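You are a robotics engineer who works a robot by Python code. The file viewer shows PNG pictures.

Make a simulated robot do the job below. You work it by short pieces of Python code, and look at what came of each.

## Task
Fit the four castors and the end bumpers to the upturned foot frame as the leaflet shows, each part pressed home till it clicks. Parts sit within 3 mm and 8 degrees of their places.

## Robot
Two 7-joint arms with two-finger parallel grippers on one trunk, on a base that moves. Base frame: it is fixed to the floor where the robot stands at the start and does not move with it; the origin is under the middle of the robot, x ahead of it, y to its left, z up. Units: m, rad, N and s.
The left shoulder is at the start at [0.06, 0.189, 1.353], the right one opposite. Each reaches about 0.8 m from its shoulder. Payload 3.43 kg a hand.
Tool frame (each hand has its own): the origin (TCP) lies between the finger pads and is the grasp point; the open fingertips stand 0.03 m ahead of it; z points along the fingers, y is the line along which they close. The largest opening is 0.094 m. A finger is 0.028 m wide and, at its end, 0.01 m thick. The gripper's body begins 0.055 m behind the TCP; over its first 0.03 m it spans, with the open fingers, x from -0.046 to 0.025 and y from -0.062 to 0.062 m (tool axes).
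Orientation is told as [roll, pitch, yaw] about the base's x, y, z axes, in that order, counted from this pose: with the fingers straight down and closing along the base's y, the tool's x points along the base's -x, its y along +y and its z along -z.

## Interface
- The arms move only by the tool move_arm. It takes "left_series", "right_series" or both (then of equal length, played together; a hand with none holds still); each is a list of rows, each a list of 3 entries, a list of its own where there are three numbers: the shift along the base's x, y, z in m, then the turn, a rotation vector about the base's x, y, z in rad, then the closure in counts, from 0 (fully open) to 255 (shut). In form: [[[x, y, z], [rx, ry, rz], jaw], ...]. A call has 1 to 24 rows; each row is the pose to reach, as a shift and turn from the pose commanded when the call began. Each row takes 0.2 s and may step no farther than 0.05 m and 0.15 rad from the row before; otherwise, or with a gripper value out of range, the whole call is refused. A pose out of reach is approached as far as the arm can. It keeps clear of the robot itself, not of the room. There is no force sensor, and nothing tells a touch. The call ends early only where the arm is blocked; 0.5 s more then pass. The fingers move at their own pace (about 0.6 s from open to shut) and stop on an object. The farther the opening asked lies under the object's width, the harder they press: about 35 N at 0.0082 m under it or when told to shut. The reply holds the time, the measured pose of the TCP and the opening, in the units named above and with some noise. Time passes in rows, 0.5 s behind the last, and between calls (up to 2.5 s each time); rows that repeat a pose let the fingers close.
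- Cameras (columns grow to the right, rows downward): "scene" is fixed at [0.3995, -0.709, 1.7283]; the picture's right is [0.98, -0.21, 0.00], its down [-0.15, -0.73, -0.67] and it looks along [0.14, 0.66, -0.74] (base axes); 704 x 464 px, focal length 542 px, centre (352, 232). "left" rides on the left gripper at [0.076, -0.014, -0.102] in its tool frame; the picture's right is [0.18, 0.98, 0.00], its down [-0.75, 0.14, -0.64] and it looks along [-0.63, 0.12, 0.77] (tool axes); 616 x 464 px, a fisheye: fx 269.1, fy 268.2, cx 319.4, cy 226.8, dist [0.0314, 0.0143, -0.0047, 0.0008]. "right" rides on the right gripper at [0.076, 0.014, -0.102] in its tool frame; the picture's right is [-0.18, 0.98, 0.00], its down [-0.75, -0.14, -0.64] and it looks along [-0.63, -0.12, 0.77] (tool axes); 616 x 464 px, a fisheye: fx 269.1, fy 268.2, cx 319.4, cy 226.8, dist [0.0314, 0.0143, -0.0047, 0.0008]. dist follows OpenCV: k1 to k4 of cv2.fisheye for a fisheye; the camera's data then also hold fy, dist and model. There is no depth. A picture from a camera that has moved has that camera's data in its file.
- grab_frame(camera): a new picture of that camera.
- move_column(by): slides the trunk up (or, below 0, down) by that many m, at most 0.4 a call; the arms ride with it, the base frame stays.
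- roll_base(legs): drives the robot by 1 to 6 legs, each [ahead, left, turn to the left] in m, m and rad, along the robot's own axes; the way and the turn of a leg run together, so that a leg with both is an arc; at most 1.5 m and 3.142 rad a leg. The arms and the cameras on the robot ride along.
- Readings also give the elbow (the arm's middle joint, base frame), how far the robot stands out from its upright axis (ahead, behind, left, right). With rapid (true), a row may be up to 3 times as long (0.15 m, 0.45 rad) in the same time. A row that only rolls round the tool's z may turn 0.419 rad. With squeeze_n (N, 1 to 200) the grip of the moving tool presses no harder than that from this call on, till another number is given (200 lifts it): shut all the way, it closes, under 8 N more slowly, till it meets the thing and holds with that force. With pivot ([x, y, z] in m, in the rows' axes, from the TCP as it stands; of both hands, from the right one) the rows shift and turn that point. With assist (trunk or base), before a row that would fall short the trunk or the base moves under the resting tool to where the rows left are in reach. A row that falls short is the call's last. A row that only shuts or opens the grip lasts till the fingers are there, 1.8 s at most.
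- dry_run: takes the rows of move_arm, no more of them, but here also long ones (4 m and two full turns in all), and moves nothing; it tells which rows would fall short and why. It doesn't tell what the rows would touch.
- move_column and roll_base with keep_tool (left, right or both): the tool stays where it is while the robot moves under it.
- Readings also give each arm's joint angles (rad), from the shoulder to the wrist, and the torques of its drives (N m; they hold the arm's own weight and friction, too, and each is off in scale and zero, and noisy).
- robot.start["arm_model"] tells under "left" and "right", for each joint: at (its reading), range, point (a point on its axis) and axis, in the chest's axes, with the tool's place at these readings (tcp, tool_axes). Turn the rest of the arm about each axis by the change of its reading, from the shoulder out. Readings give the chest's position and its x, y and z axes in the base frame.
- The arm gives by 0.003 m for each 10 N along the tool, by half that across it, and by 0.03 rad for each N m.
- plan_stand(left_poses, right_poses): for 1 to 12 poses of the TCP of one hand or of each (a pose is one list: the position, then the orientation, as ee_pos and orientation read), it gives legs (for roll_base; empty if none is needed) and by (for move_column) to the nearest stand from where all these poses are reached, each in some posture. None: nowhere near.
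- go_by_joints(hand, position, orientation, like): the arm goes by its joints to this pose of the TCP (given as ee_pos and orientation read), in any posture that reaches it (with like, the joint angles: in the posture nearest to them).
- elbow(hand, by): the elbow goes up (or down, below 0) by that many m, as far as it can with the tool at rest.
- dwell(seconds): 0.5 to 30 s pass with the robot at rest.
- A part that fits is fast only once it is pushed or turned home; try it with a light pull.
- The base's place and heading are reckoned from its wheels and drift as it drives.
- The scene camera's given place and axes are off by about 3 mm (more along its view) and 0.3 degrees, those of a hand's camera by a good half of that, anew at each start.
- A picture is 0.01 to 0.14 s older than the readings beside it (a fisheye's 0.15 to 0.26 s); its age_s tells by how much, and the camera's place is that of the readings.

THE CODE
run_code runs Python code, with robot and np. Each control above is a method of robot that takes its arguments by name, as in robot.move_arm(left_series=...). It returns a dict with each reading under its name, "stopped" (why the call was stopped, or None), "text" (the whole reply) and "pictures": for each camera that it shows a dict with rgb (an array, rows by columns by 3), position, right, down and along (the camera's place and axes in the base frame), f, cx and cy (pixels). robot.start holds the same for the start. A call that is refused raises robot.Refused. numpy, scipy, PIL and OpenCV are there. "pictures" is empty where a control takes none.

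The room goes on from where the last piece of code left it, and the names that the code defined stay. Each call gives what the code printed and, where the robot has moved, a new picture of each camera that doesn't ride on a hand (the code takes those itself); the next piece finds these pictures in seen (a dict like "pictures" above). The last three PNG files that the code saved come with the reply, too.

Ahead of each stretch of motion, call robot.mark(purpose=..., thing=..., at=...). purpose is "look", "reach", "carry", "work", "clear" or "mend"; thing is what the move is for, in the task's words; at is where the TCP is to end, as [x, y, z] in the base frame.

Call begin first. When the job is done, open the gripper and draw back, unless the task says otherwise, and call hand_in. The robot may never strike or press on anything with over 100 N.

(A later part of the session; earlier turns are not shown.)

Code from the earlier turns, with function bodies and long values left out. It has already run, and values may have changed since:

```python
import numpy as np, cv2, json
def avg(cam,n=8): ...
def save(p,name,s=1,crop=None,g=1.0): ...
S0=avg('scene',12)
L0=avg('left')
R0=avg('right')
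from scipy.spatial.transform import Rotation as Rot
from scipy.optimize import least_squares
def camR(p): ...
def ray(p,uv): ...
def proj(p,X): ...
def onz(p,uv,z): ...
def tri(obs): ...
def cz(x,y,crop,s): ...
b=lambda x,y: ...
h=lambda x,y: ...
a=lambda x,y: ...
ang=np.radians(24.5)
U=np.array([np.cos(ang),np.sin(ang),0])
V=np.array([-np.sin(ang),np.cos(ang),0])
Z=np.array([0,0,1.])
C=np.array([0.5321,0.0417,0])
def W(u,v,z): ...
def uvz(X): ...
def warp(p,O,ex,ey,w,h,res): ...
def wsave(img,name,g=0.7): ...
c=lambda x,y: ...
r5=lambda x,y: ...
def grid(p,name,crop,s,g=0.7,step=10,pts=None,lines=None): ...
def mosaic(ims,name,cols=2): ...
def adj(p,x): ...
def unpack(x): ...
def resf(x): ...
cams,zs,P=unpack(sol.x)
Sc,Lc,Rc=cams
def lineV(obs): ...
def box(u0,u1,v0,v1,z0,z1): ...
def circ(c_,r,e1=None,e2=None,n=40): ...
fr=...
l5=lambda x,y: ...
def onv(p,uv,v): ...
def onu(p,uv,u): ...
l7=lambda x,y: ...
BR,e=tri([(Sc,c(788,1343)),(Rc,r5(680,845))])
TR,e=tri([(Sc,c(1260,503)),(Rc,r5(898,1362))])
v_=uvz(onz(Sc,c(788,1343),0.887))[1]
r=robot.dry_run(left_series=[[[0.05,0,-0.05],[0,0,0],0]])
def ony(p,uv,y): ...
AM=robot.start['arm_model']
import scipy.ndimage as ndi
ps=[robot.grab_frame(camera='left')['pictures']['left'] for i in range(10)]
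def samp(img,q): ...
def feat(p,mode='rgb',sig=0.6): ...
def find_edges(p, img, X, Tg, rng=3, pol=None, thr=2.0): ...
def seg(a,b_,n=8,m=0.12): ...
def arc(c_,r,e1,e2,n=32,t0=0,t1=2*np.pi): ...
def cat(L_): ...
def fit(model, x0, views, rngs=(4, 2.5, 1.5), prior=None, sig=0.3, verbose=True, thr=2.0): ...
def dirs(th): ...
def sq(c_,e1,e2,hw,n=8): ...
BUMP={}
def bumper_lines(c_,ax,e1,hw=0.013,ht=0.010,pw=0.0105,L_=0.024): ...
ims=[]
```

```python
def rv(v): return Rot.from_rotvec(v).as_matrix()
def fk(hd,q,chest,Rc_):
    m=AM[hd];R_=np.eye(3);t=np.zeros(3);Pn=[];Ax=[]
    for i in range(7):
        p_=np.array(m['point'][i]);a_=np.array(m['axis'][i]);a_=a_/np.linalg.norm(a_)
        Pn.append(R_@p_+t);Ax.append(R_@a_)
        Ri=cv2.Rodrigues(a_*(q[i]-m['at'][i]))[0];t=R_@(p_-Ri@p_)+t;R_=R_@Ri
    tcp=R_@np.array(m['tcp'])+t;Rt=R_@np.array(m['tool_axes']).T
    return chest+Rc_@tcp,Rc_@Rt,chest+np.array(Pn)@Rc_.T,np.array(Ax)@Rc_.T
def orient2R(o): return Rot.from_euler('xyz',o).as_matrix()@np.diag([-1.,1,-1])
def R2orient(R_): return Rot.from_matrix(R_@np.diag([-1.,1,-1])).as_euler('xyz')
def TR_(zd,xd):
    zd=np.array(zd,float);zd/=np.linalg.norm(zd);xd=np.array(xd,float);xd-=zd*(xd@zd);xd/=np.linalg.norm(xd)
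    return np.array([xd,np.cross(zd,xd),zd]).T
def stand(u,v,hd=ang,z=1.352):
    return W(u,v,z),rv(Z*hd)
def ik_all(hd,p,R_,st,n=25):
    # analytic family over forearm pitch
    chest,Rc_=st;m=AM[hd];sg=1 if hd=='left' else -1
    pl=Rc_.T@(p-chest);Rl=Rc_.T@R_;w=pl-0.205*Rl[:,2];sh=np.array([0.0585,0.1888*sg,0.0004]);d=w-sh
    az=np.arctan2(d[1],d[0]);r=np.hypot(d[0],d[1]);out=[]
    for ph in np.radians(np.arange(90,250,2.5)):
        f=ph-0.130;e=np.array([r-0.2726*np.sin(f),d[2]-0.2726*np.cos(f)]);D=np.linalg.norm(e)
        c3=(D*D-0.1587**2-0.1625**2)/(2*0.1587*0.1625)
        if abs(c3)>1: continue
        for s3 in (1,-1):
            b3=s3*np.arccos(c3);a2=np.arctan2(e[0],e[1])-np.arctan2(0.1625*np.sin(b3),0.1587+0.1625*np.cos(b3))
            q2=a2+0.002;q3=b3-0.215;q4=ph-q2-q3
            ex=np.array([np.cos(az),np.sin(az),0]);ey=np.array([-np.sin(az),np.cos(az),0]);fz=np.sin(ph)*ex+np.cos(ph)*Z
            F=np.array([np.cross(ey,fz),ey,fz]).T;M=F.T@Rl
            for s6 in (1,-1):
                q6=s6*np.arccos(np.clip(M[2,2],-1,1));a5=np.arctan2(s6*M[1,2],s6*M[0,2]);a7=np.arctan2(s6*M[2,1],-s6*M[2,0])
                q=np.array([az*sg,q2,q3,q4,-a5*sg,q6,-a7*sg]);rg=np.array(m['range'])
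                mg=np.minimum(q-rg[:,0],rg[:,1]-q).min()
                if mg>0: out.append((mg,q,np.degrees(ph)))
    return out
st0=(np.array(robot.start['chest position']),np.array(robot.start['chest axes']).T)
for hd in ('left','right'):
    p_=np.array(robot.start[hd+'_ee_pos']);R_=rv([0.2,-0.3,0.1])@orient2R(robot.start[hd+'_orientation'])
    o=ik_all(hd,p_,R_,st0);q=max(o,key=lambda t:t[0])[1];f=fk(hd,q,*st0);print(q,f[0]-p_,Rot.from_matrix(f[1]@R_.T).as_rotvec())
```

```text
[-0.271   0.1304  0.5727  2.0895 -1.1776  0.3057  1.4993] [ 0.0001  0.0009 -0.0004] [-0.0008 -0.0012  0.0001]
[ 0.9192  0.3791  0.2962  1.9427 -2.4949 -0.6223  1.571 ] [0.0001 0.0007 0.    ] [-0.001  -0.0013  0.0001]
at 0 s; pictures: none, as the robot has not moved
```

```python
def boxd(X,lo,hi):
    d=np.maximum(np.array(lo)-X,X-np.array(hi));return np.linalg.norm(np.maximum(d,0),axis=-1)+np.minimum(d.max(-1),0)
def UVZ(X): X=np.asarray(X);return np.stack([(X-C)@U,(X-C)@V,X[...,2]],-1)
def leafd(Y):
    o=np.array([0.203,0.887]);t=np.array([0.333-0.203,1.145-0.887]);Ln=np.linalg.norm(t);t/=Ln;n=np.array([t[1],-t[0]])
    a_=(Y[:,[0,2]]-o)@t;b_=(Y[:,[0,2]]-o)@n
    return boxd(np.stack([a_,b_,Y[:,1]],1),[0,0,-0.06],[Ln,0.02,0.37])
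def armclear(hd,q,st):
    tcp,Rt,Pn,Ax=fk(hd,q,*st)
    fa=Pn[5]+Ax[4]*(0.27 if hd=='left' else -0.27)
    X=np.r_[np.linspace(Pn[2],Pn[3],5),np.linspace(fa,Pn[5],12),np.linspace(Pn[5],tcp-0.1*Rt[:,2],4)]
    r=np.r_[[0.055]*5,np.linspace(0.05,0.042,12),[0.04]*4];Y=UVZ(X)
    sh=(boxd(Y,[0.155,-1,1.27],[0.5,1,1.36])-r).min();cl=(boxd(Y,[0.09,-0.04,1.28],[0.5,0.6,1.36])-r).min()
    lf=(leafd(Y)-r).min()
    ch=(boxd((X[5:]-st[0])@st[1],[-0.15,-0.25,-0.29],[0.10,0.25,-0.08])-r[5:]).min()
    return dict(shelf=sh,cloth=cl,leaf=lf,chest=ch)
def report(nm,hd,p,R_,st):
    o=ik_all(hd,p,R_,st)
    if not o: print(nm,hd,'NONE');return
    s=''
    for br in (1,-1):
        oo=[t for t in o if t[1][5]*br>0]
        if not oo: continue
        t=max(oo,key=lambda t:t[0]);cc=armclear(hd,t[1],st)
        s+='\n     ph %d..%d best %d mg %.2f q=%s '%(min(k[2] for k in oo),max(k[2] for k in oo),t[2],t[0],np.round(t[1],2))+' '.join('%s %.3f'%kv for kv in cc.items() if kv[1]<0.08)
    print(nm,hd,s)
def tilt(az,t,cam):
    # fingers tilted by t (deg) from straight down toward azimuth az (deg, table axes); cam=+1 camera on upper side, -1 lower side
    a_=dirs(np.radians(az))[0];t=np.radians(t)
    return TR_(np.sin(t)*a_-np.cos(t)*Z,cam*(np.cos(t)*a_+np.sin(t)*Z))
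def pose(pt,R_,loc=(0,0,0.02)): return np.asarray(pt)-R_@np.array(loc),R_
for (su,sv) in [(-0.5,0.03),(-0.44,0.03)]:
    st=stand(su,sv);print('=====',su,sv)
    for al in (30,45,60):
        for hd,v in(('left',0.13),('right',-0.13)):
            report('near bumper al%d'%al,hd,*pose(W(-0.165,v,0.9325),tilt(0,90-al,-1)),st)
    for hd,v in(('left',0.13),('right',-0.13)):
        report('far bumper',hd,*pose(W(0.175,v,0.9325),tilt(0,15,-1)),st)
    for t in (0,15):
        report('FL socket %d'%t,'right',*pose(W(0.095,0.13,0.975),tilt(0,t,-1),(0,0,0.028)),st)
        report('FL body %d'%t,'right',*pose(W(0.10,0.13,1.0),tilt(0,t,-1),(0,0,0.02)),st)
        report('body4 %d'%t,'right',*pose(W(-0.045,-0.41,0.935),tilt(0,t,-1),(0,0,0.02)),st)
        report('s1 %d'%t,'right',*pose(W(-0.13,-0.235,0.915),tilt(0,t,-1),(0,0,0.028)),st)
```

```text
===== -0.5 0.03
near bumper al30 left 
     ph 202..227 best 215 mg 0.51 q=[-0.83  1.17  1.09  1.49  0.69 -1.5   0.44] chest 0.001
near bumper al30 right 
     ph 210..235 best 217 mg 0.34 q=[-0.34  1.12  1.29  1.39  0.29 -1.67  0.2 ] chest 0.001
near bumper al45 left 
     ph 197..225 best 215 mg 0.69 q=[-0.65  1.09  0.88  1.78  0.46 -1.31  0.37] chest 0.034
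near bumper al45 right 
     ph 202..232 best 217 mg 0.58 q=[-0.24  1.03  1.06  1.72  0.17 -1.43  0.15] chest 0.033
near bumper al60 left 
     ph 192..205 best 197 mg 0.06 q=[-0.5   0.64  1.26  1.55 -2.8   0.8  -2.94] 
     ph 187..215 best 205 mg 0.74 q=[-0.5   0.87  0.92  1.79  0.3  -0.93  0.25] 
near bumper al60 right 
     ph 192..220 best 210 mg 0.71 q=[-0.17  0.91  0.9   1.85  0.1  -1.04  0.1 ] 
far bumper left NONE
far bumper right NONE
FL socket 0 right NONE
FL body 0 right NONE
body4 0 right 
     ph 132..152 best 152 mg 0.48 q=[ 0.56  1.27  0.19  1.2   0.    0.48 -0.56] 
s1 0 right 
     ph 160..177 best 177 mg 0.86 q=[ 0.24  0.83  0.8   1.47  0.    0.04 -0.24] 
     ph 182..185 best 182 mg 0.83 q=[ 0.24  1.02  0.43  1.73 -0.   -0.04 -0.24] 
FL socket 15 right 
     ph 115..125 best 125 mg 0.22 q=[-0.55  1.48  0.13  0.57 -0.2   0.74  0.68] cloth 0.056
FL body 15 right 
     ph 112..122 best 122 mg 0.17 q=[-0.54  1.46  0.12  0.55 -0.19  0.79  0.66] cloth 0.038
body4 15 right 
     ph 137..162 best 162 mg 0.77 q=[ 0.64  1.15  0.32  1.37  1.03  0.18 -1.65] 
     ph 137..162 best 162 mg 0.75 q=[ 0.64  1.15  0.32  1.37 -2.11 -0.18  1.49] 
s1 15 right 
     ph 172..175 best 172 mg 0.07 q=[ 0.29  0.39  1.59  1.02  2.58  0.14 -2.87] 
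     ph 172..197 best 190 mg 0.86 q=[ 0.29  0.85  0.8   1.67 -0.18 -0.43 -0.12] 
===== -0.44 0.03
near bumper al30 left 
     ph 207..235 best 225 mg 0.65 q=[-1.33  1.35  0.89  1.68  1.04 -1.36  0.78] chest -0.055
near bumper al30 right 
     ph 220..245 best 230 mg 0.36 q=[-0.93  1.31  1.19  1.51  0.77 -1.65  0.66] chest -0.042
near bumper al45 left 
     ph 207..235 best 222 mg 0.67 q=[-1.    1.11  0.99  1.79  0.66 -1.31  0.63] chest -0.026
near bumper al45 right 
     ph 215..245 best 227 mg 0.45 q=[-0.47  1.07  1.19  1.71  0.32 -1.56  0.34] chest -0.026
near bumper al60 left 
     ph 200..207 best 202 mg 0.10 q=[-0.71  0.52  1.49  1.52 -2.7   0.86 -2.81] chest 0.020
     ph 200..227 best 215 mg 0.65 q=[-0.71  0.89  1.    1.86  0.38 -1.06  0.44] chest 0.020
near bumper al60 right 
     ph 205..235 best 222 mg 0.64 q=[-0.27  0.97  0.99  1.92  0.14 -1.25  0.19] chest 0.020
far bumper left 
     ph 127..142 best 142 mg 0.56 q=[-0.18  1.38  0.22  0.88 -0.12  0.4   0.28] shelf 0.059 cloth 0.012
far bumper right 
     ph 127..145 best 145 mg 0.61 q=[-0.06  1.38  0.17  0.98 -0.04  0.35  0.1 ] shelf 0.057 cloth 0.062
FL socket 0 right NONE
FL body 0 right NONE
body4 0 right 
     ph 137..162 best 162 mg 0.65 q=[ 0.64  1.12  0.32  1.39  0.    0.31 -0.64] 
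s1 0 right 
     ph 172..177 best 177 mg 0.28 q=[ 0.29  0.48  1.37  1.25  0.    0.04 -0.29] 
     ph 182..197 best 190 mg 0.85 q=[ 0.29  0.83  0.77  1.72 -0.   -0.17 -0.29] 
FL socket 15 right 
     ph 125..142 best 142 mg 0.50 q=[-0.61  1.27  0.12  1.09 -0.34  0.46  0.9 ] cloth 0.047
     ph 137..142 best 142 mg 0.06 q=[-0.61  1.27  0.12  1.09  2.8  -0.46 -2.25] cloth 0.047
FL body 15 right 
     ph 122..140 best 140 mg 0.46 q=[-0.6   1.22  0.16  1.06 -0.31  0.5   0.86] cloth 0.033
     ph 137..140 best 140 mg 0.03 q=[-0.6   1.22  0.16  1.06  2.83 -0.5  -2.29] cloth 0.033
body4 15 right 
     ph 145..172 best 167 mg 0.78 q=[ 0.73  0.91  0.71  1.31  1.45  0.18 -2.16] 
     ph 145..172 best 170 mg 0.98 q=[ 0.73  0.99  0.53  1.44 -1.45 -0.18  0.73] 
s1 15 right 
     ph 182..210 best 200 mg 0.73 q=[ 0.38  0.8   0.92  1.77 -0.17 -0.6  -0.23]
at 0 s; pictures: none, as the robot has not moved
```

```python
def toolpose(r,hd): return np.array(r[hd+'_ee_pos']),orient2R(r[hd+'_orientation'])
HE0={}
for hd,p in (('left',L0),('right',R0)):
    t,R_=toolpose(robot.start,hd);HE0[hd]=(R_.T@(p['position']-t),R_.T@camR(p));print(HE0[hd][0]);print(HE0[hd][1].T)
def camtool(p,he):
    q=dict(p);q['position']=he[0];q['right'],q['down'],q['along']=he[1].T;return q
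def fing(w):
    Ls=[]
    for s in(1,-1):
        y=s*w/2;y2=s*(w/2+0.01)
        Ls+=[np.linspace([0.014,y,-0.04],[0.014,y,0.03],8),np.linspace([-0.014,y,-0.04],[-0.014,y,0.03],8),np.array([[0.014,y,0.03],[-0.014,y,0.03],[-0.014,y2,0.03],[0.014,y2,0.03],[0.014,y,0.03]]),np.array([[0.014,y2,0.03],[0.014,y2,0.01]])]
    return Ls
Lt=camtool(L0,HE0['left']);Rt_=camtool(R0,HE0['right'])
mosaic([grid(Lt,None,(160,135,250,270),7,g=0.5,lines=fing(0.094)),grid(Lt,None,(380,160,470,295),7,g=0.5,lines=fing(0.094))],'a.png')
mosaic([grid(Rt_,None,(175,160,265,295),7,g=0.5,lines=fing(0.094)),grid(Rt_,None,(390,130,480,265),7,g=0.5,lines=fing(0.094))],'b.png')
```

```text
[ 0.076  -0.0156 -0.1032]
[[ 0.1847  0.9828 -0.0012]
 [-0.7523  0.1407 -0.6436]
 [-0.6324  0.1198  0.7653]]
[ 0.0764  0.0154 -0.1031]
[[-0.1833  0.9831  0.0003]
 [-0.7533 -0.1402 -0.6425]
 [-0.6316 -0.118   0.7663]]
at 0 s; pictures: a.png, b.png
```

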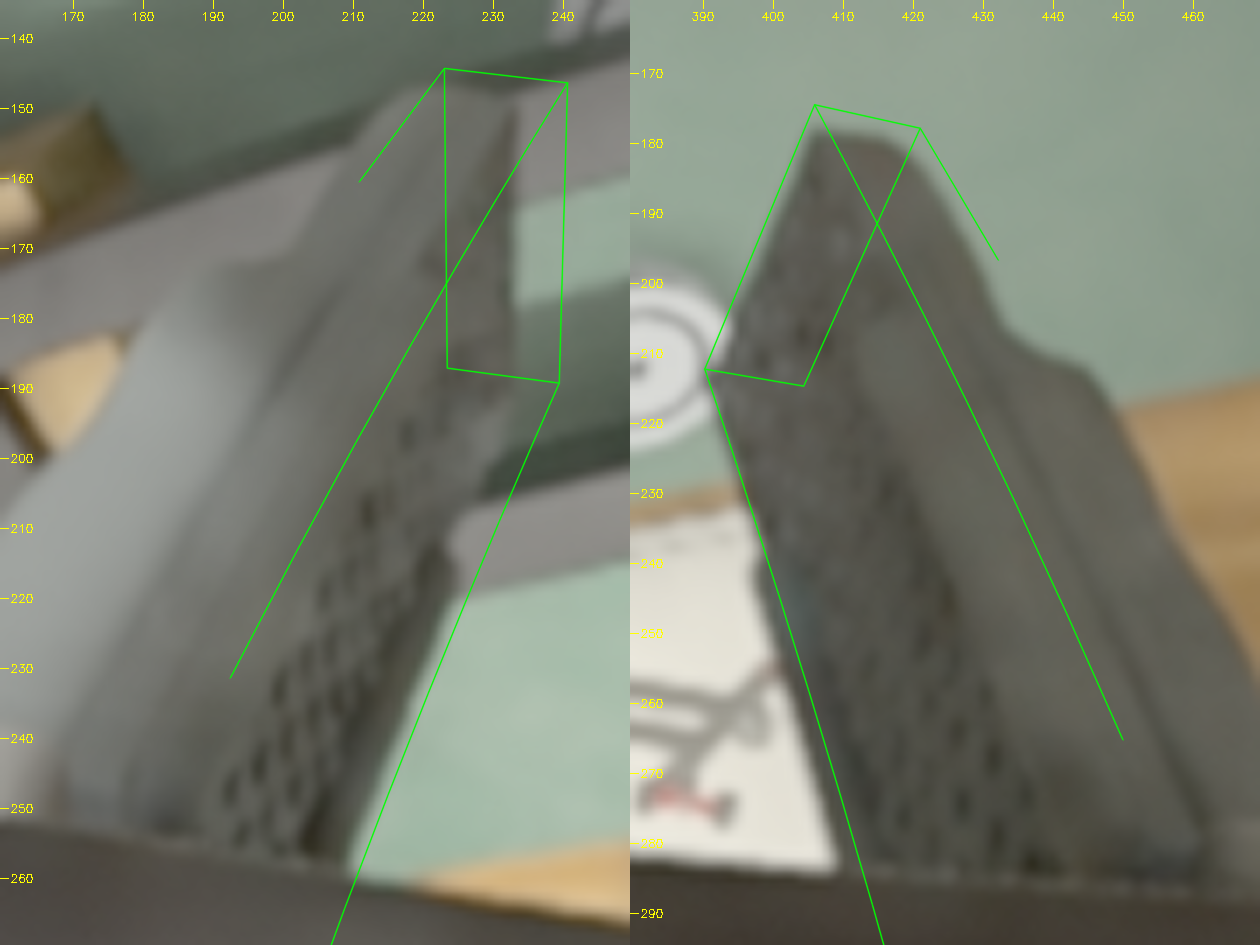

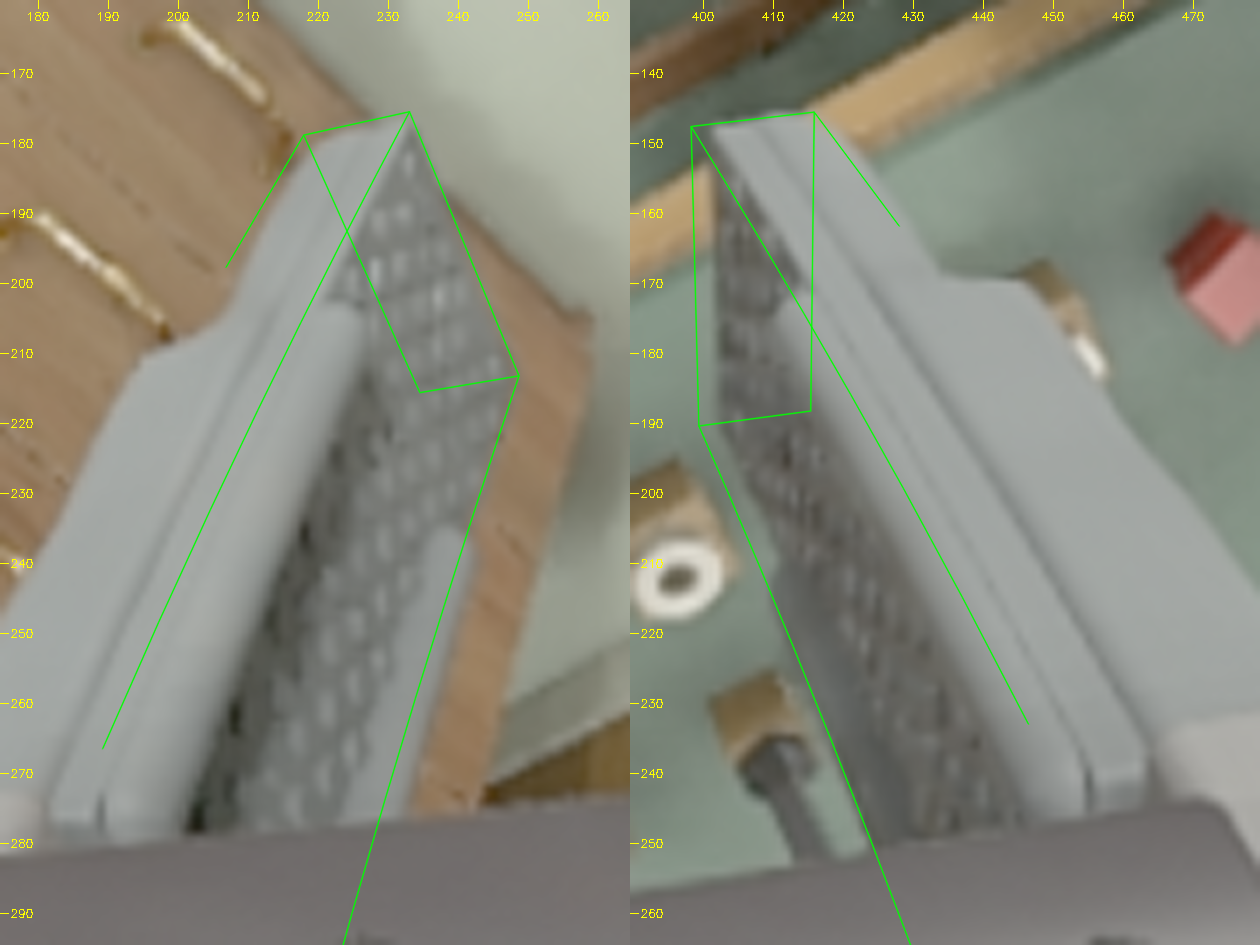

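```python
print('cabinet',uvz(onz(Rc,h(330,222),0)),uvz(onz(Rc,h(517,410),0)),'chair',uvz(onz(Rc,h(315,115),0)))
tgt=W(-0.55,0.05,0)[:2]-np.array(robot.start['robot x, y, heading'][:2]);th=ang+0.001
al=(rv(-Z*th/2)[:2,:2]@tgt)*(th/2)/np.sin(th/2);print(tgt,al)
LOG=[]
def show(r):
    for hd in('left','right'):
        t,R_=toolpose(r,hd);print(hd,'uvz',uvz(t),'w',r[hd+'_gripper_width'],'q',np.array(r[hd+'_joint angles']))
    print('t',r['clock'],'stopped',r['stopped'],'chest',r['chest position'],'base',r['robot x, y, heading'])
robot.mark(purpose='reach',thing='end bumper',at=W(-0.167,0.207,1.175).tolist())
r=robot.roll_base(legs=[[float(al[0]),float(al[1]),float(th)]]);LAST=r
print(r['text']);show(r)
```

```text
cabinet [-0.6658 -1.1271  0.    ] [ 0.0961 -1.1221  0.    ] chair [-0.886  -0.9469 -0.    ]
[ 0.0111 -0.1435] [-0.0198 -0.1437]
clock: 1.8
left_ee_pos: [0.2899, 0.1637, 1.1753]
left_orientation: [-0.001, 0.002, 0.442]
left_gripper_width: 0.0939
left_joint angles: [-0.098, 0.29, 0.387, 2.004, 0.0, 0.463, 0.098]
left_joint torques: [-0.78, -10.64, -8.06, -3.19, -0.05, 0.04, -0.04]
left_elbow: [0.1443, 0.1108, 1.607]
right_ee_pos: [0.4909, -0.3837, 1.1953]
right_orientation: [0.0, 0.003, 0.442]
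right_gripper_width: 0.0939
right_joint angles: [0.717, 0.215, 0.559, 1.737, 0.0, 0.635, -0.717]
right_joint torques: [0.18, -6.88, -5.47, -3.13, 0.02, 0.14, -0.04]
right_elbow: [0.3104, -0.3333, 1.5976]
trunk travel left (down, up): [-0.925, 0.065]
robot x, y, heading: [0.0093, -0.1444, 0.435]
stands out: [0.43, 0.255, 0.267, 0.484]
chest position: [0.0118, -0.1419, 1.3523]
chest axes: [[0.9043, 0.4269, -0.0013], [-0.4269, 0.9043, -0.0013], [0.0007, 0.0017, 1.0]]
left uvz [-0.1698  0.2115  1.1753] w 0.0939 q [-0.098  0.29   0.387  2.004  0.     0.463  0.098]
right uvz [-0.2139 -0.37    1.1953] w 0.0939 q [ 0.717  0.215  0.559  1.737  0.     0.635 -0.717]
t 1.8 stopped None chest [0.0118, -0.1419, 1.3523] base [0.0093, -0.1444, 0.435]
at 2 s; pictures: scene
```

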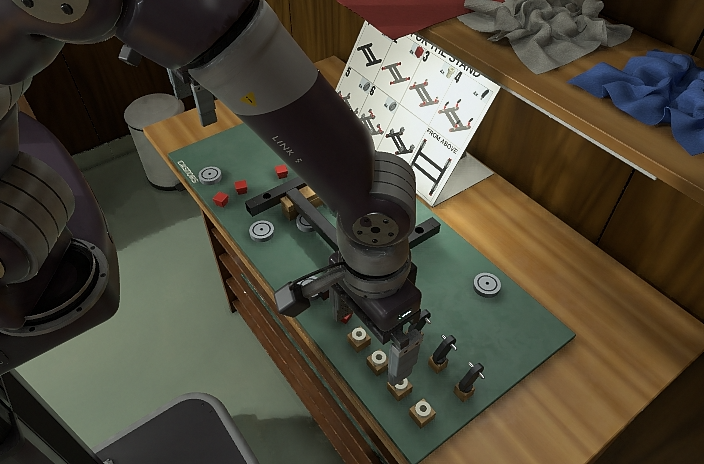

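```python
L1=avg('left',6);R1=avg('right',6)
WH={k:uvz(P[k])[:2].copy() for k in P if k[0]=='w'};WH['w6']=np.array([0.101,0.136])
SK={k:uvz(P[k])[:2].copy() for k in P if k[0]=='s'}
def lines_all():
    return fr+[circ(W(*WH[k],0.9044),0.018) for k in WH]+[circ(W(*SK[k],0.921),0.0125) for k in SK]
grid(L1,'a.png',(0,0,616,330),2.5,step=20,lines=lines_all())
grid(R1,'b.png',(0,0,616,330),2.5,step=20,lines=lines_all())
for hd,p in (('left',L1),('right',R1)):
    t,R_=toolpose(r,hd);print(R_.T@(p['position']-t),Rot.from_matrix((R_.T@camR(p))@HE0[hd][1].T).as_rotvec())
    f=fk(hd,np.array(r[hd+'_joint angles']),np.array(r['chest position']),np.array(r['chest axes']).T);print(f[0]-t)
```

```text
[ 0.0766 -0.014  -0.1012] [0.0012 0.0012 0.0007]
[-0.0024 -0.0008 -0.0007]
[ 0.0761  0.0149 -0.1025] [0.0016 0.0005 0.0015]
[-0.0032 -0.0005 -0.0004]
at 2 s; pictures: a.png, b.png
```

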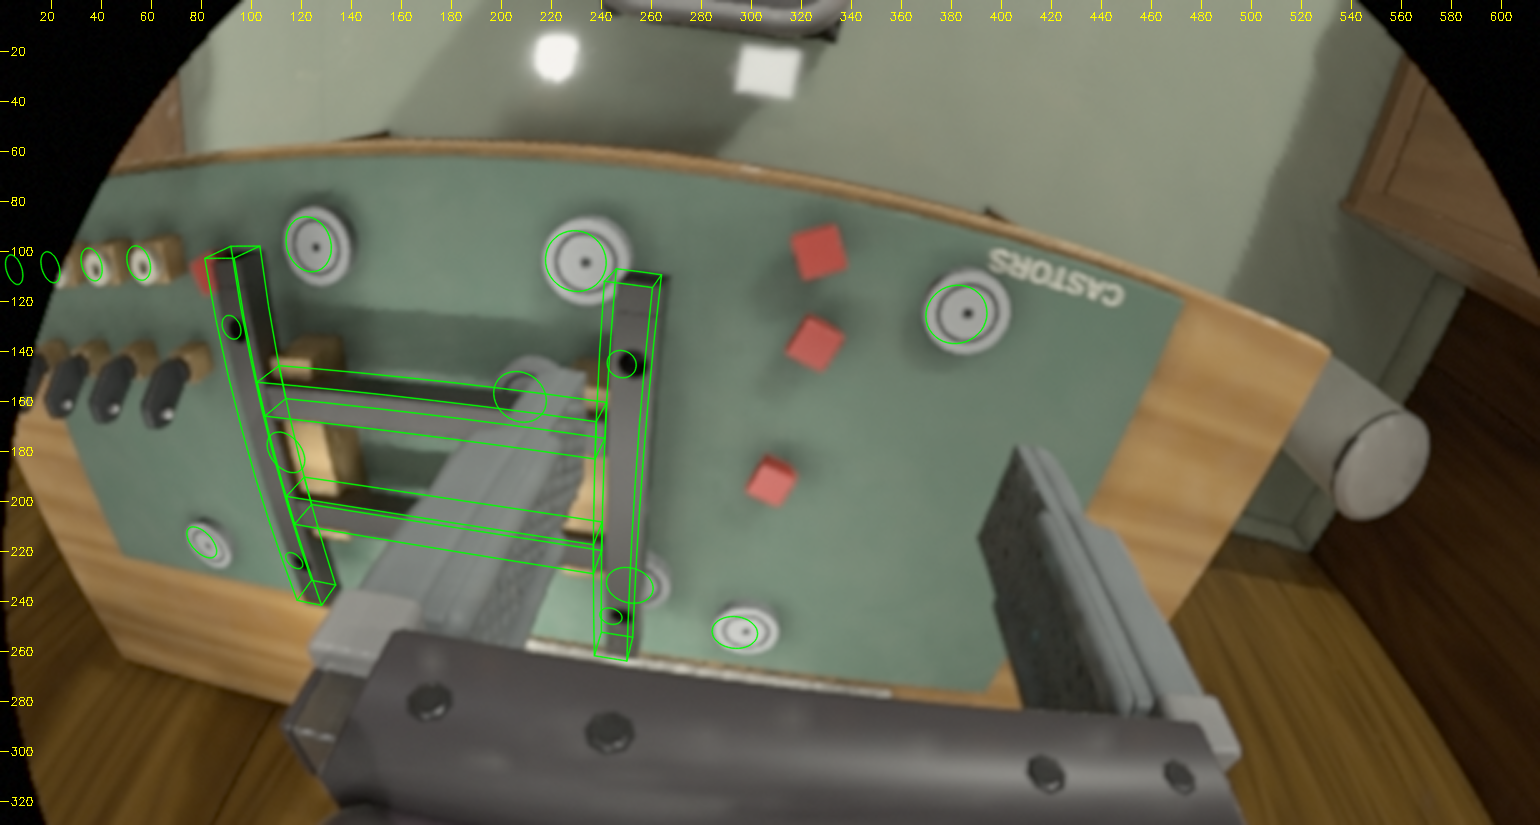

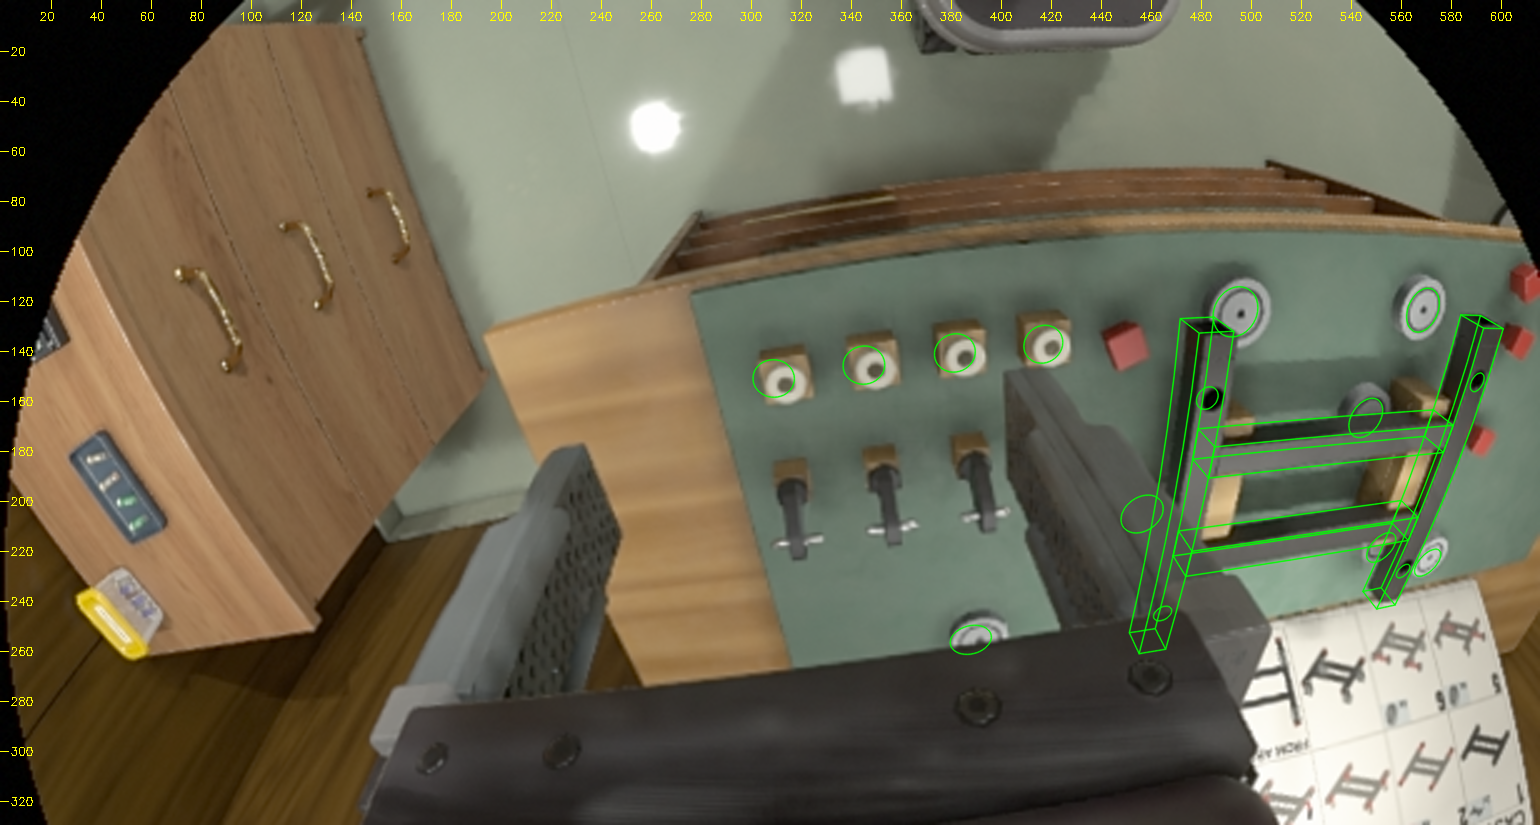

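```python
TB=np.array([U,V,Z]).T
HE={'left':(np.array([0.0762,-0.0143,-0.102]),HE0['left'][1].copy()),'right':(np.array([0.0762,0.0143,-0.102]),HE0['right'][1].copy())}
# nominal mount axes (symmetric)
Mn=np.array([[0.1838,0.983,0],[-0.7527,0.1407,-0.6432],[-0.6322,0.1182,0.7657]]).T
u_,s_,vt=np.linalg.svd(Mn);Mn=u_@vt
HEN={'left':(np.array([0.0762,-0.0143,-0.102]),Mn),'right':(np.array([0.0762,0.0143,-0.102]),np.diag([1,-1,1])@Mn@np.diag([-1,1,1]))}
HE={k:(v[0].copy(),v[1].copy()) for k,v in HEN.items()}
def cam2tool(p,hd,he=None):
    he=(he or HE)[hd];R_=camR(p)@he[1].T;return np.array(p['position'])-R_@he[0],R_
for hd,p,rr_ in(('left',L0,robot.start),('right',R0,robot.start),('left',L1,r),('right',R1,r)):
    t,R_=cam2tool(p,hd,HEN);print(t,t-rr_[hd+'_ee_pos'],R2orient(R_))
def hitbox(o,X,lo,hi):
    d=X-o;d=np.where(np.abs(d)<1e-12,1e-12,d);t0=(np.array(lo)-o)/d;t1=(np.array(hi)-o)/d
    tn=np.minimum(t0,t1).max(1);tf=np.maximum(t0,t1).min(1);Ln=np.linalg.norm(d,axis=1)
    return (tn<tf)&(tf>0)&(tn<1-0.004/Ln)
OCC={}
for sv in(1,-1):
    OCC['t%d'%sv]=([-0.14,sv*0.13-0.0125,0.92],[0.14,sv*0.13+0.0125,0.945])
    OCC['x%d'%sv]=([sv*0.045-0.0125,-0.1175,0.92],[sv*0.045+0.0125,0.1175,0.945])
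    OCC['c%d'%sv]=([-0.072,sv*0.1-0.015,0.89],[0.072,sv*0.1+0.015,0.935])
def visible(p,X,grow=0.0,extra=None):
    o=np.array(p['position']);ok=np.ones(len(X),bool);Y=UVZ(X);oy=uvz(o)
    for lo,hi in OCC.values(): ok&=~hitbox(oy,Y,np.array(lo)+0.0004-grow,np.array(hi)-0.0004+grow)
    if 'hd' in p:
        t,R_=cam2tool(p,p['hd']);Xt=(X-t)@R_;ot=(o-t)@R_;w=p['w']/2
        B=[([-0.046,-0.062,-0.1],[0.028,0.062,-0.052])]+list(p.get('held',[]))
        for s in(1,-1):
            for (z0,z1,th) in((0.0,0.033,0.014),(-0.055,0.009,0.023)):
                ys=sorted([s*(w-0.002),s*(w+th)]);B.append(([-0.017,ys[0],z0],[0.017,ys[1],z1]))
        for lo,hi in B: ok&=~hitbox(ot,Xt,lo,hi)
        c_=(X-o)@camR(p);ok&=np.arccos(c_[:,2]/np.linalg.norm(c_,axis=1))<1.05
    return ok
for p,hd in((L0,'left'),(L1,'left'),(R0,'right'),(R1,'right')): p['hd']=hd;p['w']=0.094
G=dict(ring=0.018,hole=0.008,wz=0.9044,sz=0.9208,sr=0.012,mz=0.890,fu=0.,fv=0.,fa=0.,hw=0.0125)
HOLES={'NL':(-0.095,0.13),'NR':(-0.095,-0.13),'FL':(0.095,0.13),'FR':(0.095,-0.13)}
OPENH=set(HOLES);OPENE=set(HOLES)
def FW(u,v,z,g=None):
    g=g or G;c_,s_=np.cos(g['fa']),np.sin(g['fa']);return W(g['fu']+c_*u-s_*v,g['fv']+s_*u+c_*v,z)
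def world(g,wh,sk,cam,use='fws'):
    Ls=[];oy=uvz(cam['position'])
    def add(xt,pol,tag): Ls.append((xt[0],xt[1],np.full(len(xt[0]),pol),[tag]*len(xt[0])))
    hw=g['hw']
    if 'f' in use:
        for k in OPENH: add(arc(FW(*HOLES[k],0.945,g),g['hole'],U,V,24),0,'hole')
        for sv in(1,-1):
            for s in(1,-1):
                v=sv*0.13+s*hw;add(seg(FW(-0.14,v,0.945,g),FW(0.14,v,0.945,g),40,0.02),0,'top')
                if (oy[1]-v)*s>0.02: add(seg(FW(-0.14,v,0.945-2*hw,g),FW(0.14,v,0.945-2*hw,g),40,0.02),0,'bot')
                u=sv*0.045+s*hw;add(seg(FW(u,-0.1175,0.945,g),FW(u,0.1175,0.945,g),24,0.06),0,'top')
                if (oy[0]-u)*s>0.02: add(seg(FW(u,-0.08,0.945-2*hw,g),FW(u,0.08,0.945-2*hw,g),16,0.02),0,'bot')
        for k in OPENE:
            u=np.sign(HOLES[k][0])*0.14;v=HOLES[k][1];add(seg(FW(u,v-hw,0.945,g),FW(u,v+hw,0.945,g),6),0,'end')
    if 'w' in use:
        for k in wh: add(arc(W(*wh[k],g['wz']),g['ring'],U,V,36),2,k)
    if 's' in use:
        for k in sk: add(arc(W(*sk[k],g['sz']),g['sr'],U,V,20),0,k)
    return np.concatenate([l[0] for l in Ls]),np.concatenate([l[1] for l in Ls]),np.concatenate([l[2] for l in Ls]),np.array(sum([l[3] for l in Ls],[]))
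def edgeok(p,X,T_,tag):
    ok=visible(p,X)
    nf=~np.isin(tag,['top','bot','hole','end']);ok[nf]&=visible(p,X[nf],0.002)
    o=np.array(p['position']);fe=np.isin(tag,['top','bot'])
    # drop a top edge that lies within 3 px of its own bottom edge
    t=tag=='top';q1=proj(p,X);q2=proj(p,X-Z*0.025);tt=proj(p,X+T_*1e-4)-q1;tt/=np.linalg.norm(tt,axis=1,keepdims=True)
    sep=np.abs((q2-q1)[:,0]*tt[:,1]-(q2-q1)[:,1]*tt[:,0]);ok&=~(fe&(sep<3.5))
    return ok
def locate(p,use='fws',rngs=(5,3,1.5,1.2),prior=(0.004,0.008),x0=None):
    img=feat(p,'rgb');X,T_,pol,tag=world(G,WH,SK,p,use);x=np.zeros(6) if x0 is None else np.array(x0)
    pr=np.array([prior[0]]*3+[prior[1]]*3)
    for rg in rngs:
        q=adj(p,x);v=edgeok(q,X,T_,tag);e,n,ok,st=find_edges(q,img,X[v],T_[v],rg,pol[v],2.5)
        Xs=X[v][ok];e=e[ok];n=n[ok];sg=0.25 if rg<2 else 0.6
        def rr(x):
            r_=((proj(adj(p,x),Xs)-e)*n).sum(1)/sg;return np.r_[np.sign(r_)*np.sqrt(2*np.log1p(r_**2/2)),x/pr*3]
        s=least_squares(rr,x,x_scale=pr);x=s.x
    q=adj(p,x);r_=((proj(q,Xs)-e)*n).sum(1);sd=np.sqrt(np.diag(np.linalg.inv(s.jac.T@s.jac)))
    print('  locate n',len(r_),'med %.2f'%np.median(np.abs(r_)),'x',np.round(x*1e3,1),'sd',np.round(sd*1e3,2));q['E']=(Xs,e,n,tag[v][ok],r_)
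    return q
L0c=locate(L0);R0c=locate(R0)
xg=[0.003,-0.003,0,0,0,-0.012]
L1c=locate(L1,prior=(0.008,0.02),x0=xg);R1c=locate(R1,prior=(0.008,0.02),x0=xg)
grid(L1c,'a.png',(0,0,616,330),2.5,step=20,lines=lines_all())
grid(R1c,'b.png',(0,0,616,330),2.5,step=20,lines=lines_all())
```

```text
[0.3836 0.1558 1.1763] [ 0.0002 -0.0011  0.0012] [ 0.0012 -0.0004 -0.    ]
[ 0.3301 -0.4244  1.1948] [-0.0003  0.0011  0.001 ] [0.0008 0.0039 0.0005]
[0.2893 0.1638 1.1745] [-0.0006  0.0001 -0.0008] [-0.001   0.0029  0.4423]
[ 0.4907 -0.3835  1.1957] [-0.0002  0.0002  0.0004] [-0.0018  0.0044  0.441 ]
  locate n 403 med 0.34 x [-0.8 -0.1 -1.9  1.3 -0.8 -0.5] sd [0.31 0.17 0.16 0.39 0.82 0.24]
  locate n 401 med 0.19 x [-3.9 -1.   1.4  3.3 -7.8 -5.2] sd [0.43 0.25 0.35 0.48 0.84 0.49]
  locate n 329 med 0.23 x [  3.4  -5.    0.1   3.4   0.8 -10.1] sd [0.27 0.32 0.2  0.75 0.72 0.33]
  locate n 475 med 0.25 x [ -2.7 -10.2   1.5   7.8   1.2  -9.6] sd [0.36 0.15 0.29 0.48 0.77 0.3 ]
at 2 s; pictures: a.png, b.png
```

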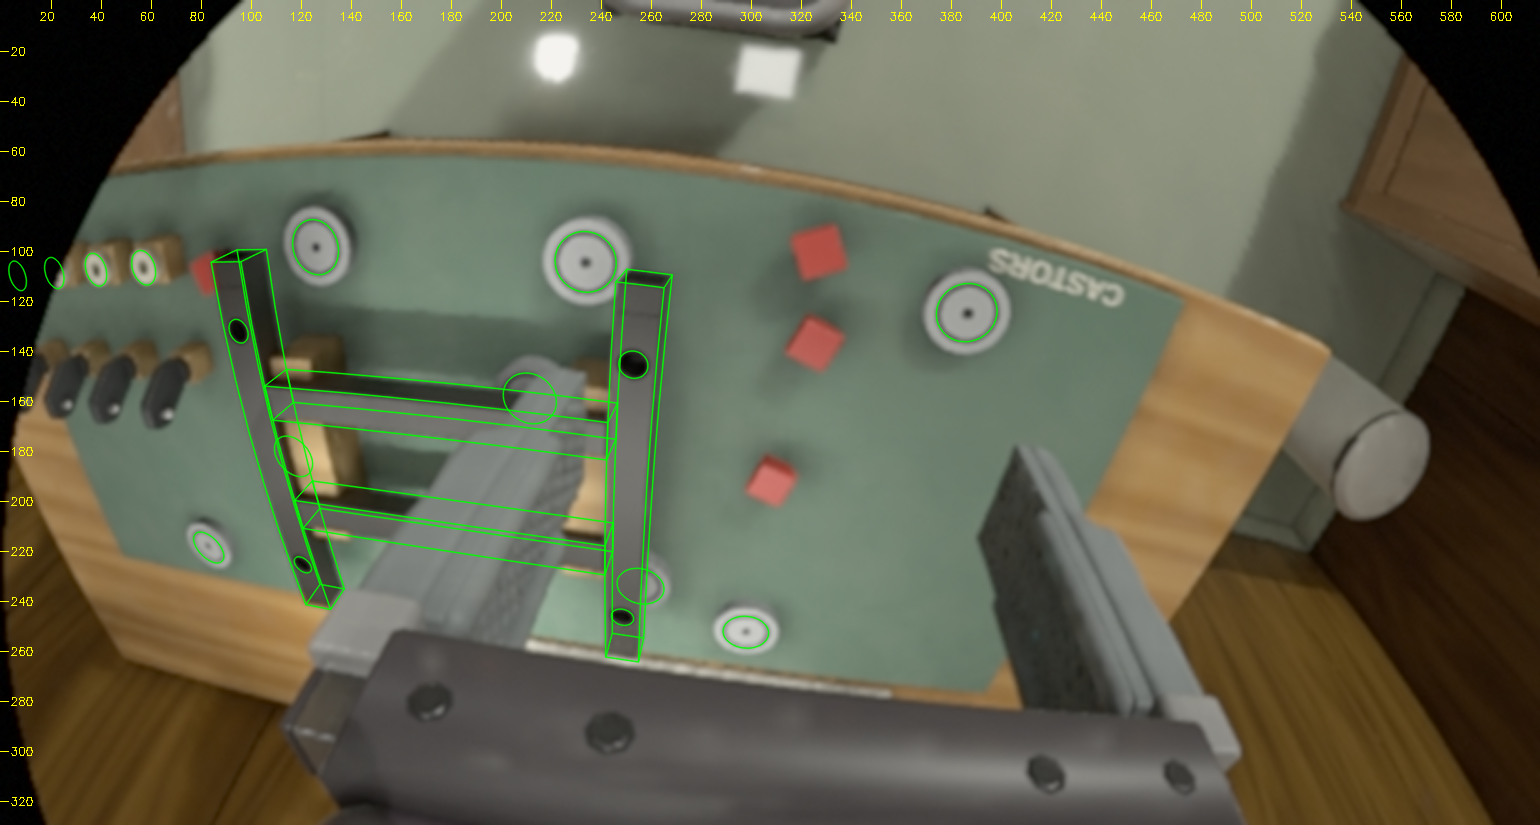

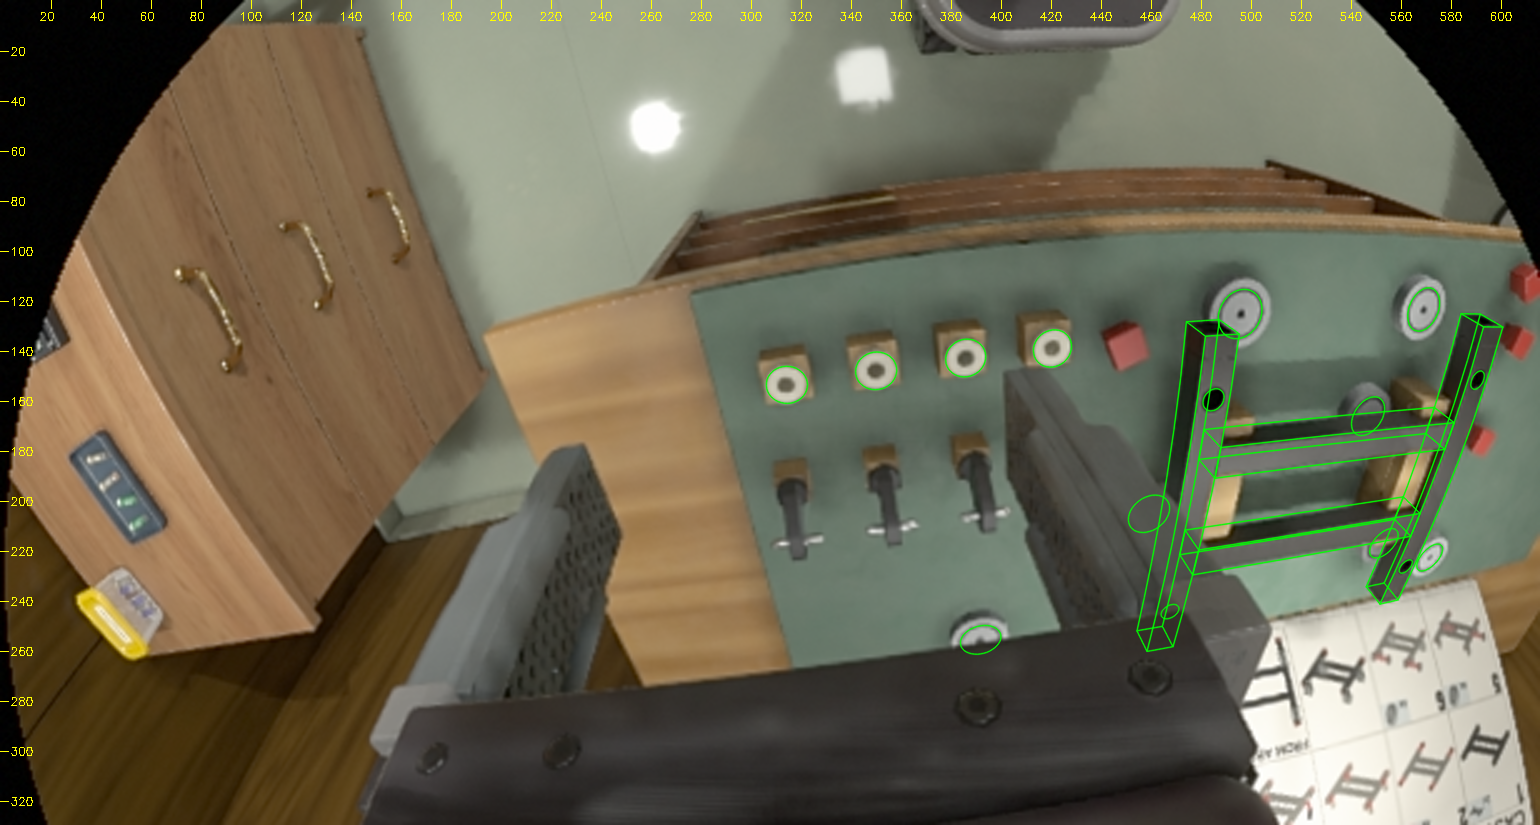

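```python
def BA(views,gkeys,rng=1.5,it=2,verbose=True):
    global G,WH,SK
    for _ in range(it):
        D=[]
        for p in views:
            X,T_,pol,tag=world(G,WH,SK,p);v=edgeok(p,X,T_,tag);e,n,ok,st=find_edges(p,feat(p),X[v],T_[v],rng,pol[v],2.5)
            D.append((np.where(v)[0][ok],e[ok],n[ok],tag[v][ok]))
        wk=list(WH);sk=list(SK);nv=len(views)
        def un(x):
            g=dict(G);o=6*nv
            for i,k in enumerate(gkeys): g[k]=G[k]+x[o+i]
            o+=len(gkeys);wh={k:WH[k]+x[o+2*i:o+2*i+2] for i,k in enumerate(wk)};o+=2*len(wk)
            return g,wh,{k:SK[k]+x[o+2*i:o+2*i+2] for i,k in enumerate(sk)}
        def raw(x):
            g,wh,s_=un(x);out=[]
            for i,p in enumerate(views):
                X=world(g,wh,s_,p)[0];idx,e,n,_t=D[i];out.append(((proj(adj(p,x[6*i:6*i+6]),X[idx])-e)*n).sum(1))
            return out
        def rr(x):
            r_=np.concatenate(raw(x))/0.25;return np.r_[np.sign(r_)*np.sqrt(2*np.log1p(r_**2/2)),x/0.003]
        s=least_squares(rr,np.zeros(6*nv+len(gkeys)+2*len(wk)+2*len(sk)),x_scale=1e-3,max_nfev=12)
        rs=raw(s.x);G,WH,SK=un(s.x);views=[adj(p,s.x[6*i:6*i+6]) for i,p in enumerate(views)]
    if verbose:
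        for i,r_ in enumerate(rs): print(i,len(r_),'med %.2f'%np.median(np.abs(r_)),np.round(s.x[6*i:6*i+6]*1e3,1))
        print({k:round(v,4) for k,v in G.items()});print(WH);print(SK)
    return views
import time;t0=time.time()
Sc,L0c,R0c,L1c,R1c=BA([Sc,L0c,R0c,L1c,R1c],['ring','hole','wz','sz','sr','hw'],rng=2,it=3)
print(time.time()-t0)
for p,p0 in((L0c,L0),(R0c,R0),(L1c,L1),(R1c,R1)): print((p['position']-p0['position'])*1e3,Rot.from_matrix(camR(p)@camR(p0).T).as_rotvec()*1e3)
grid(L1c,'a.png',(200,80,350,280),6,step=20,lines=lines_all())
grid(R1c,'b.png',(290,110,520,240),6,step=20)
```

```text
0 748 med 0.10 [ 0. -0. -0.  0.  0.  0.]
1 420 med 0.13 [-0. -0.  0.  0. -0.  0.]
2 401 med 0.12 [ 0. -0. -0.  0.  0.  0.]
3 346 med 0.13 [-0.  -0.   0.   0.1 -0.1  0. ]
4 477 med 0.15 [-0. -0.  0. -0. -0.  0.]
{'ring': np.float64(0.0172), 'hole': np.float64(0.0081), 'wz': np.float64(0.9045), 'sz': np.float64(0.9212), 'sr': np.float64(0.0121), 'mz': 0.89, 'fu': 0.0, 'fv': 0.0, 'fa': 0.0, 'hw': np.float64(0.012)}
{'w1': array([-0.1448,  0.3094]), 'w2': array([-0.1361,  0.0905]), 'w3': array([-0.1365, -0.0894]), 'w4': array([0.1346, 0.2217]), 'w8': array([ 0.136 , -0.2819]), 'w7': array([ 0.0245, -0.1441]), 'w5': array([-0.0435,  0.0565]), 'w6': array([0.1003, 0.1332])}
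{'s1': array([-0.1303, -0.2347]), 's2': array([-0.1304, -0.2898]), 's3': array([-0.1304, -0.3448]), 's4': array([-0.1305, -0.4   ])}
39.166717767715454
[-1.1615  0.5079 -2.3516] [ 1.1626 -2.284  -1.7402]
[-3.2752 -0.4604  1.0546] [ 4.0306 -6.261  -5.5622]
[ 3.3239 -4.922  -0.0255] [  4.2407   0.0351 -10.686 ]
[-2.9905 -9.2463  0.4762] [  8.5636   1.2467 -10.9947]
at 2 s; pictures: a.png, b.png
```

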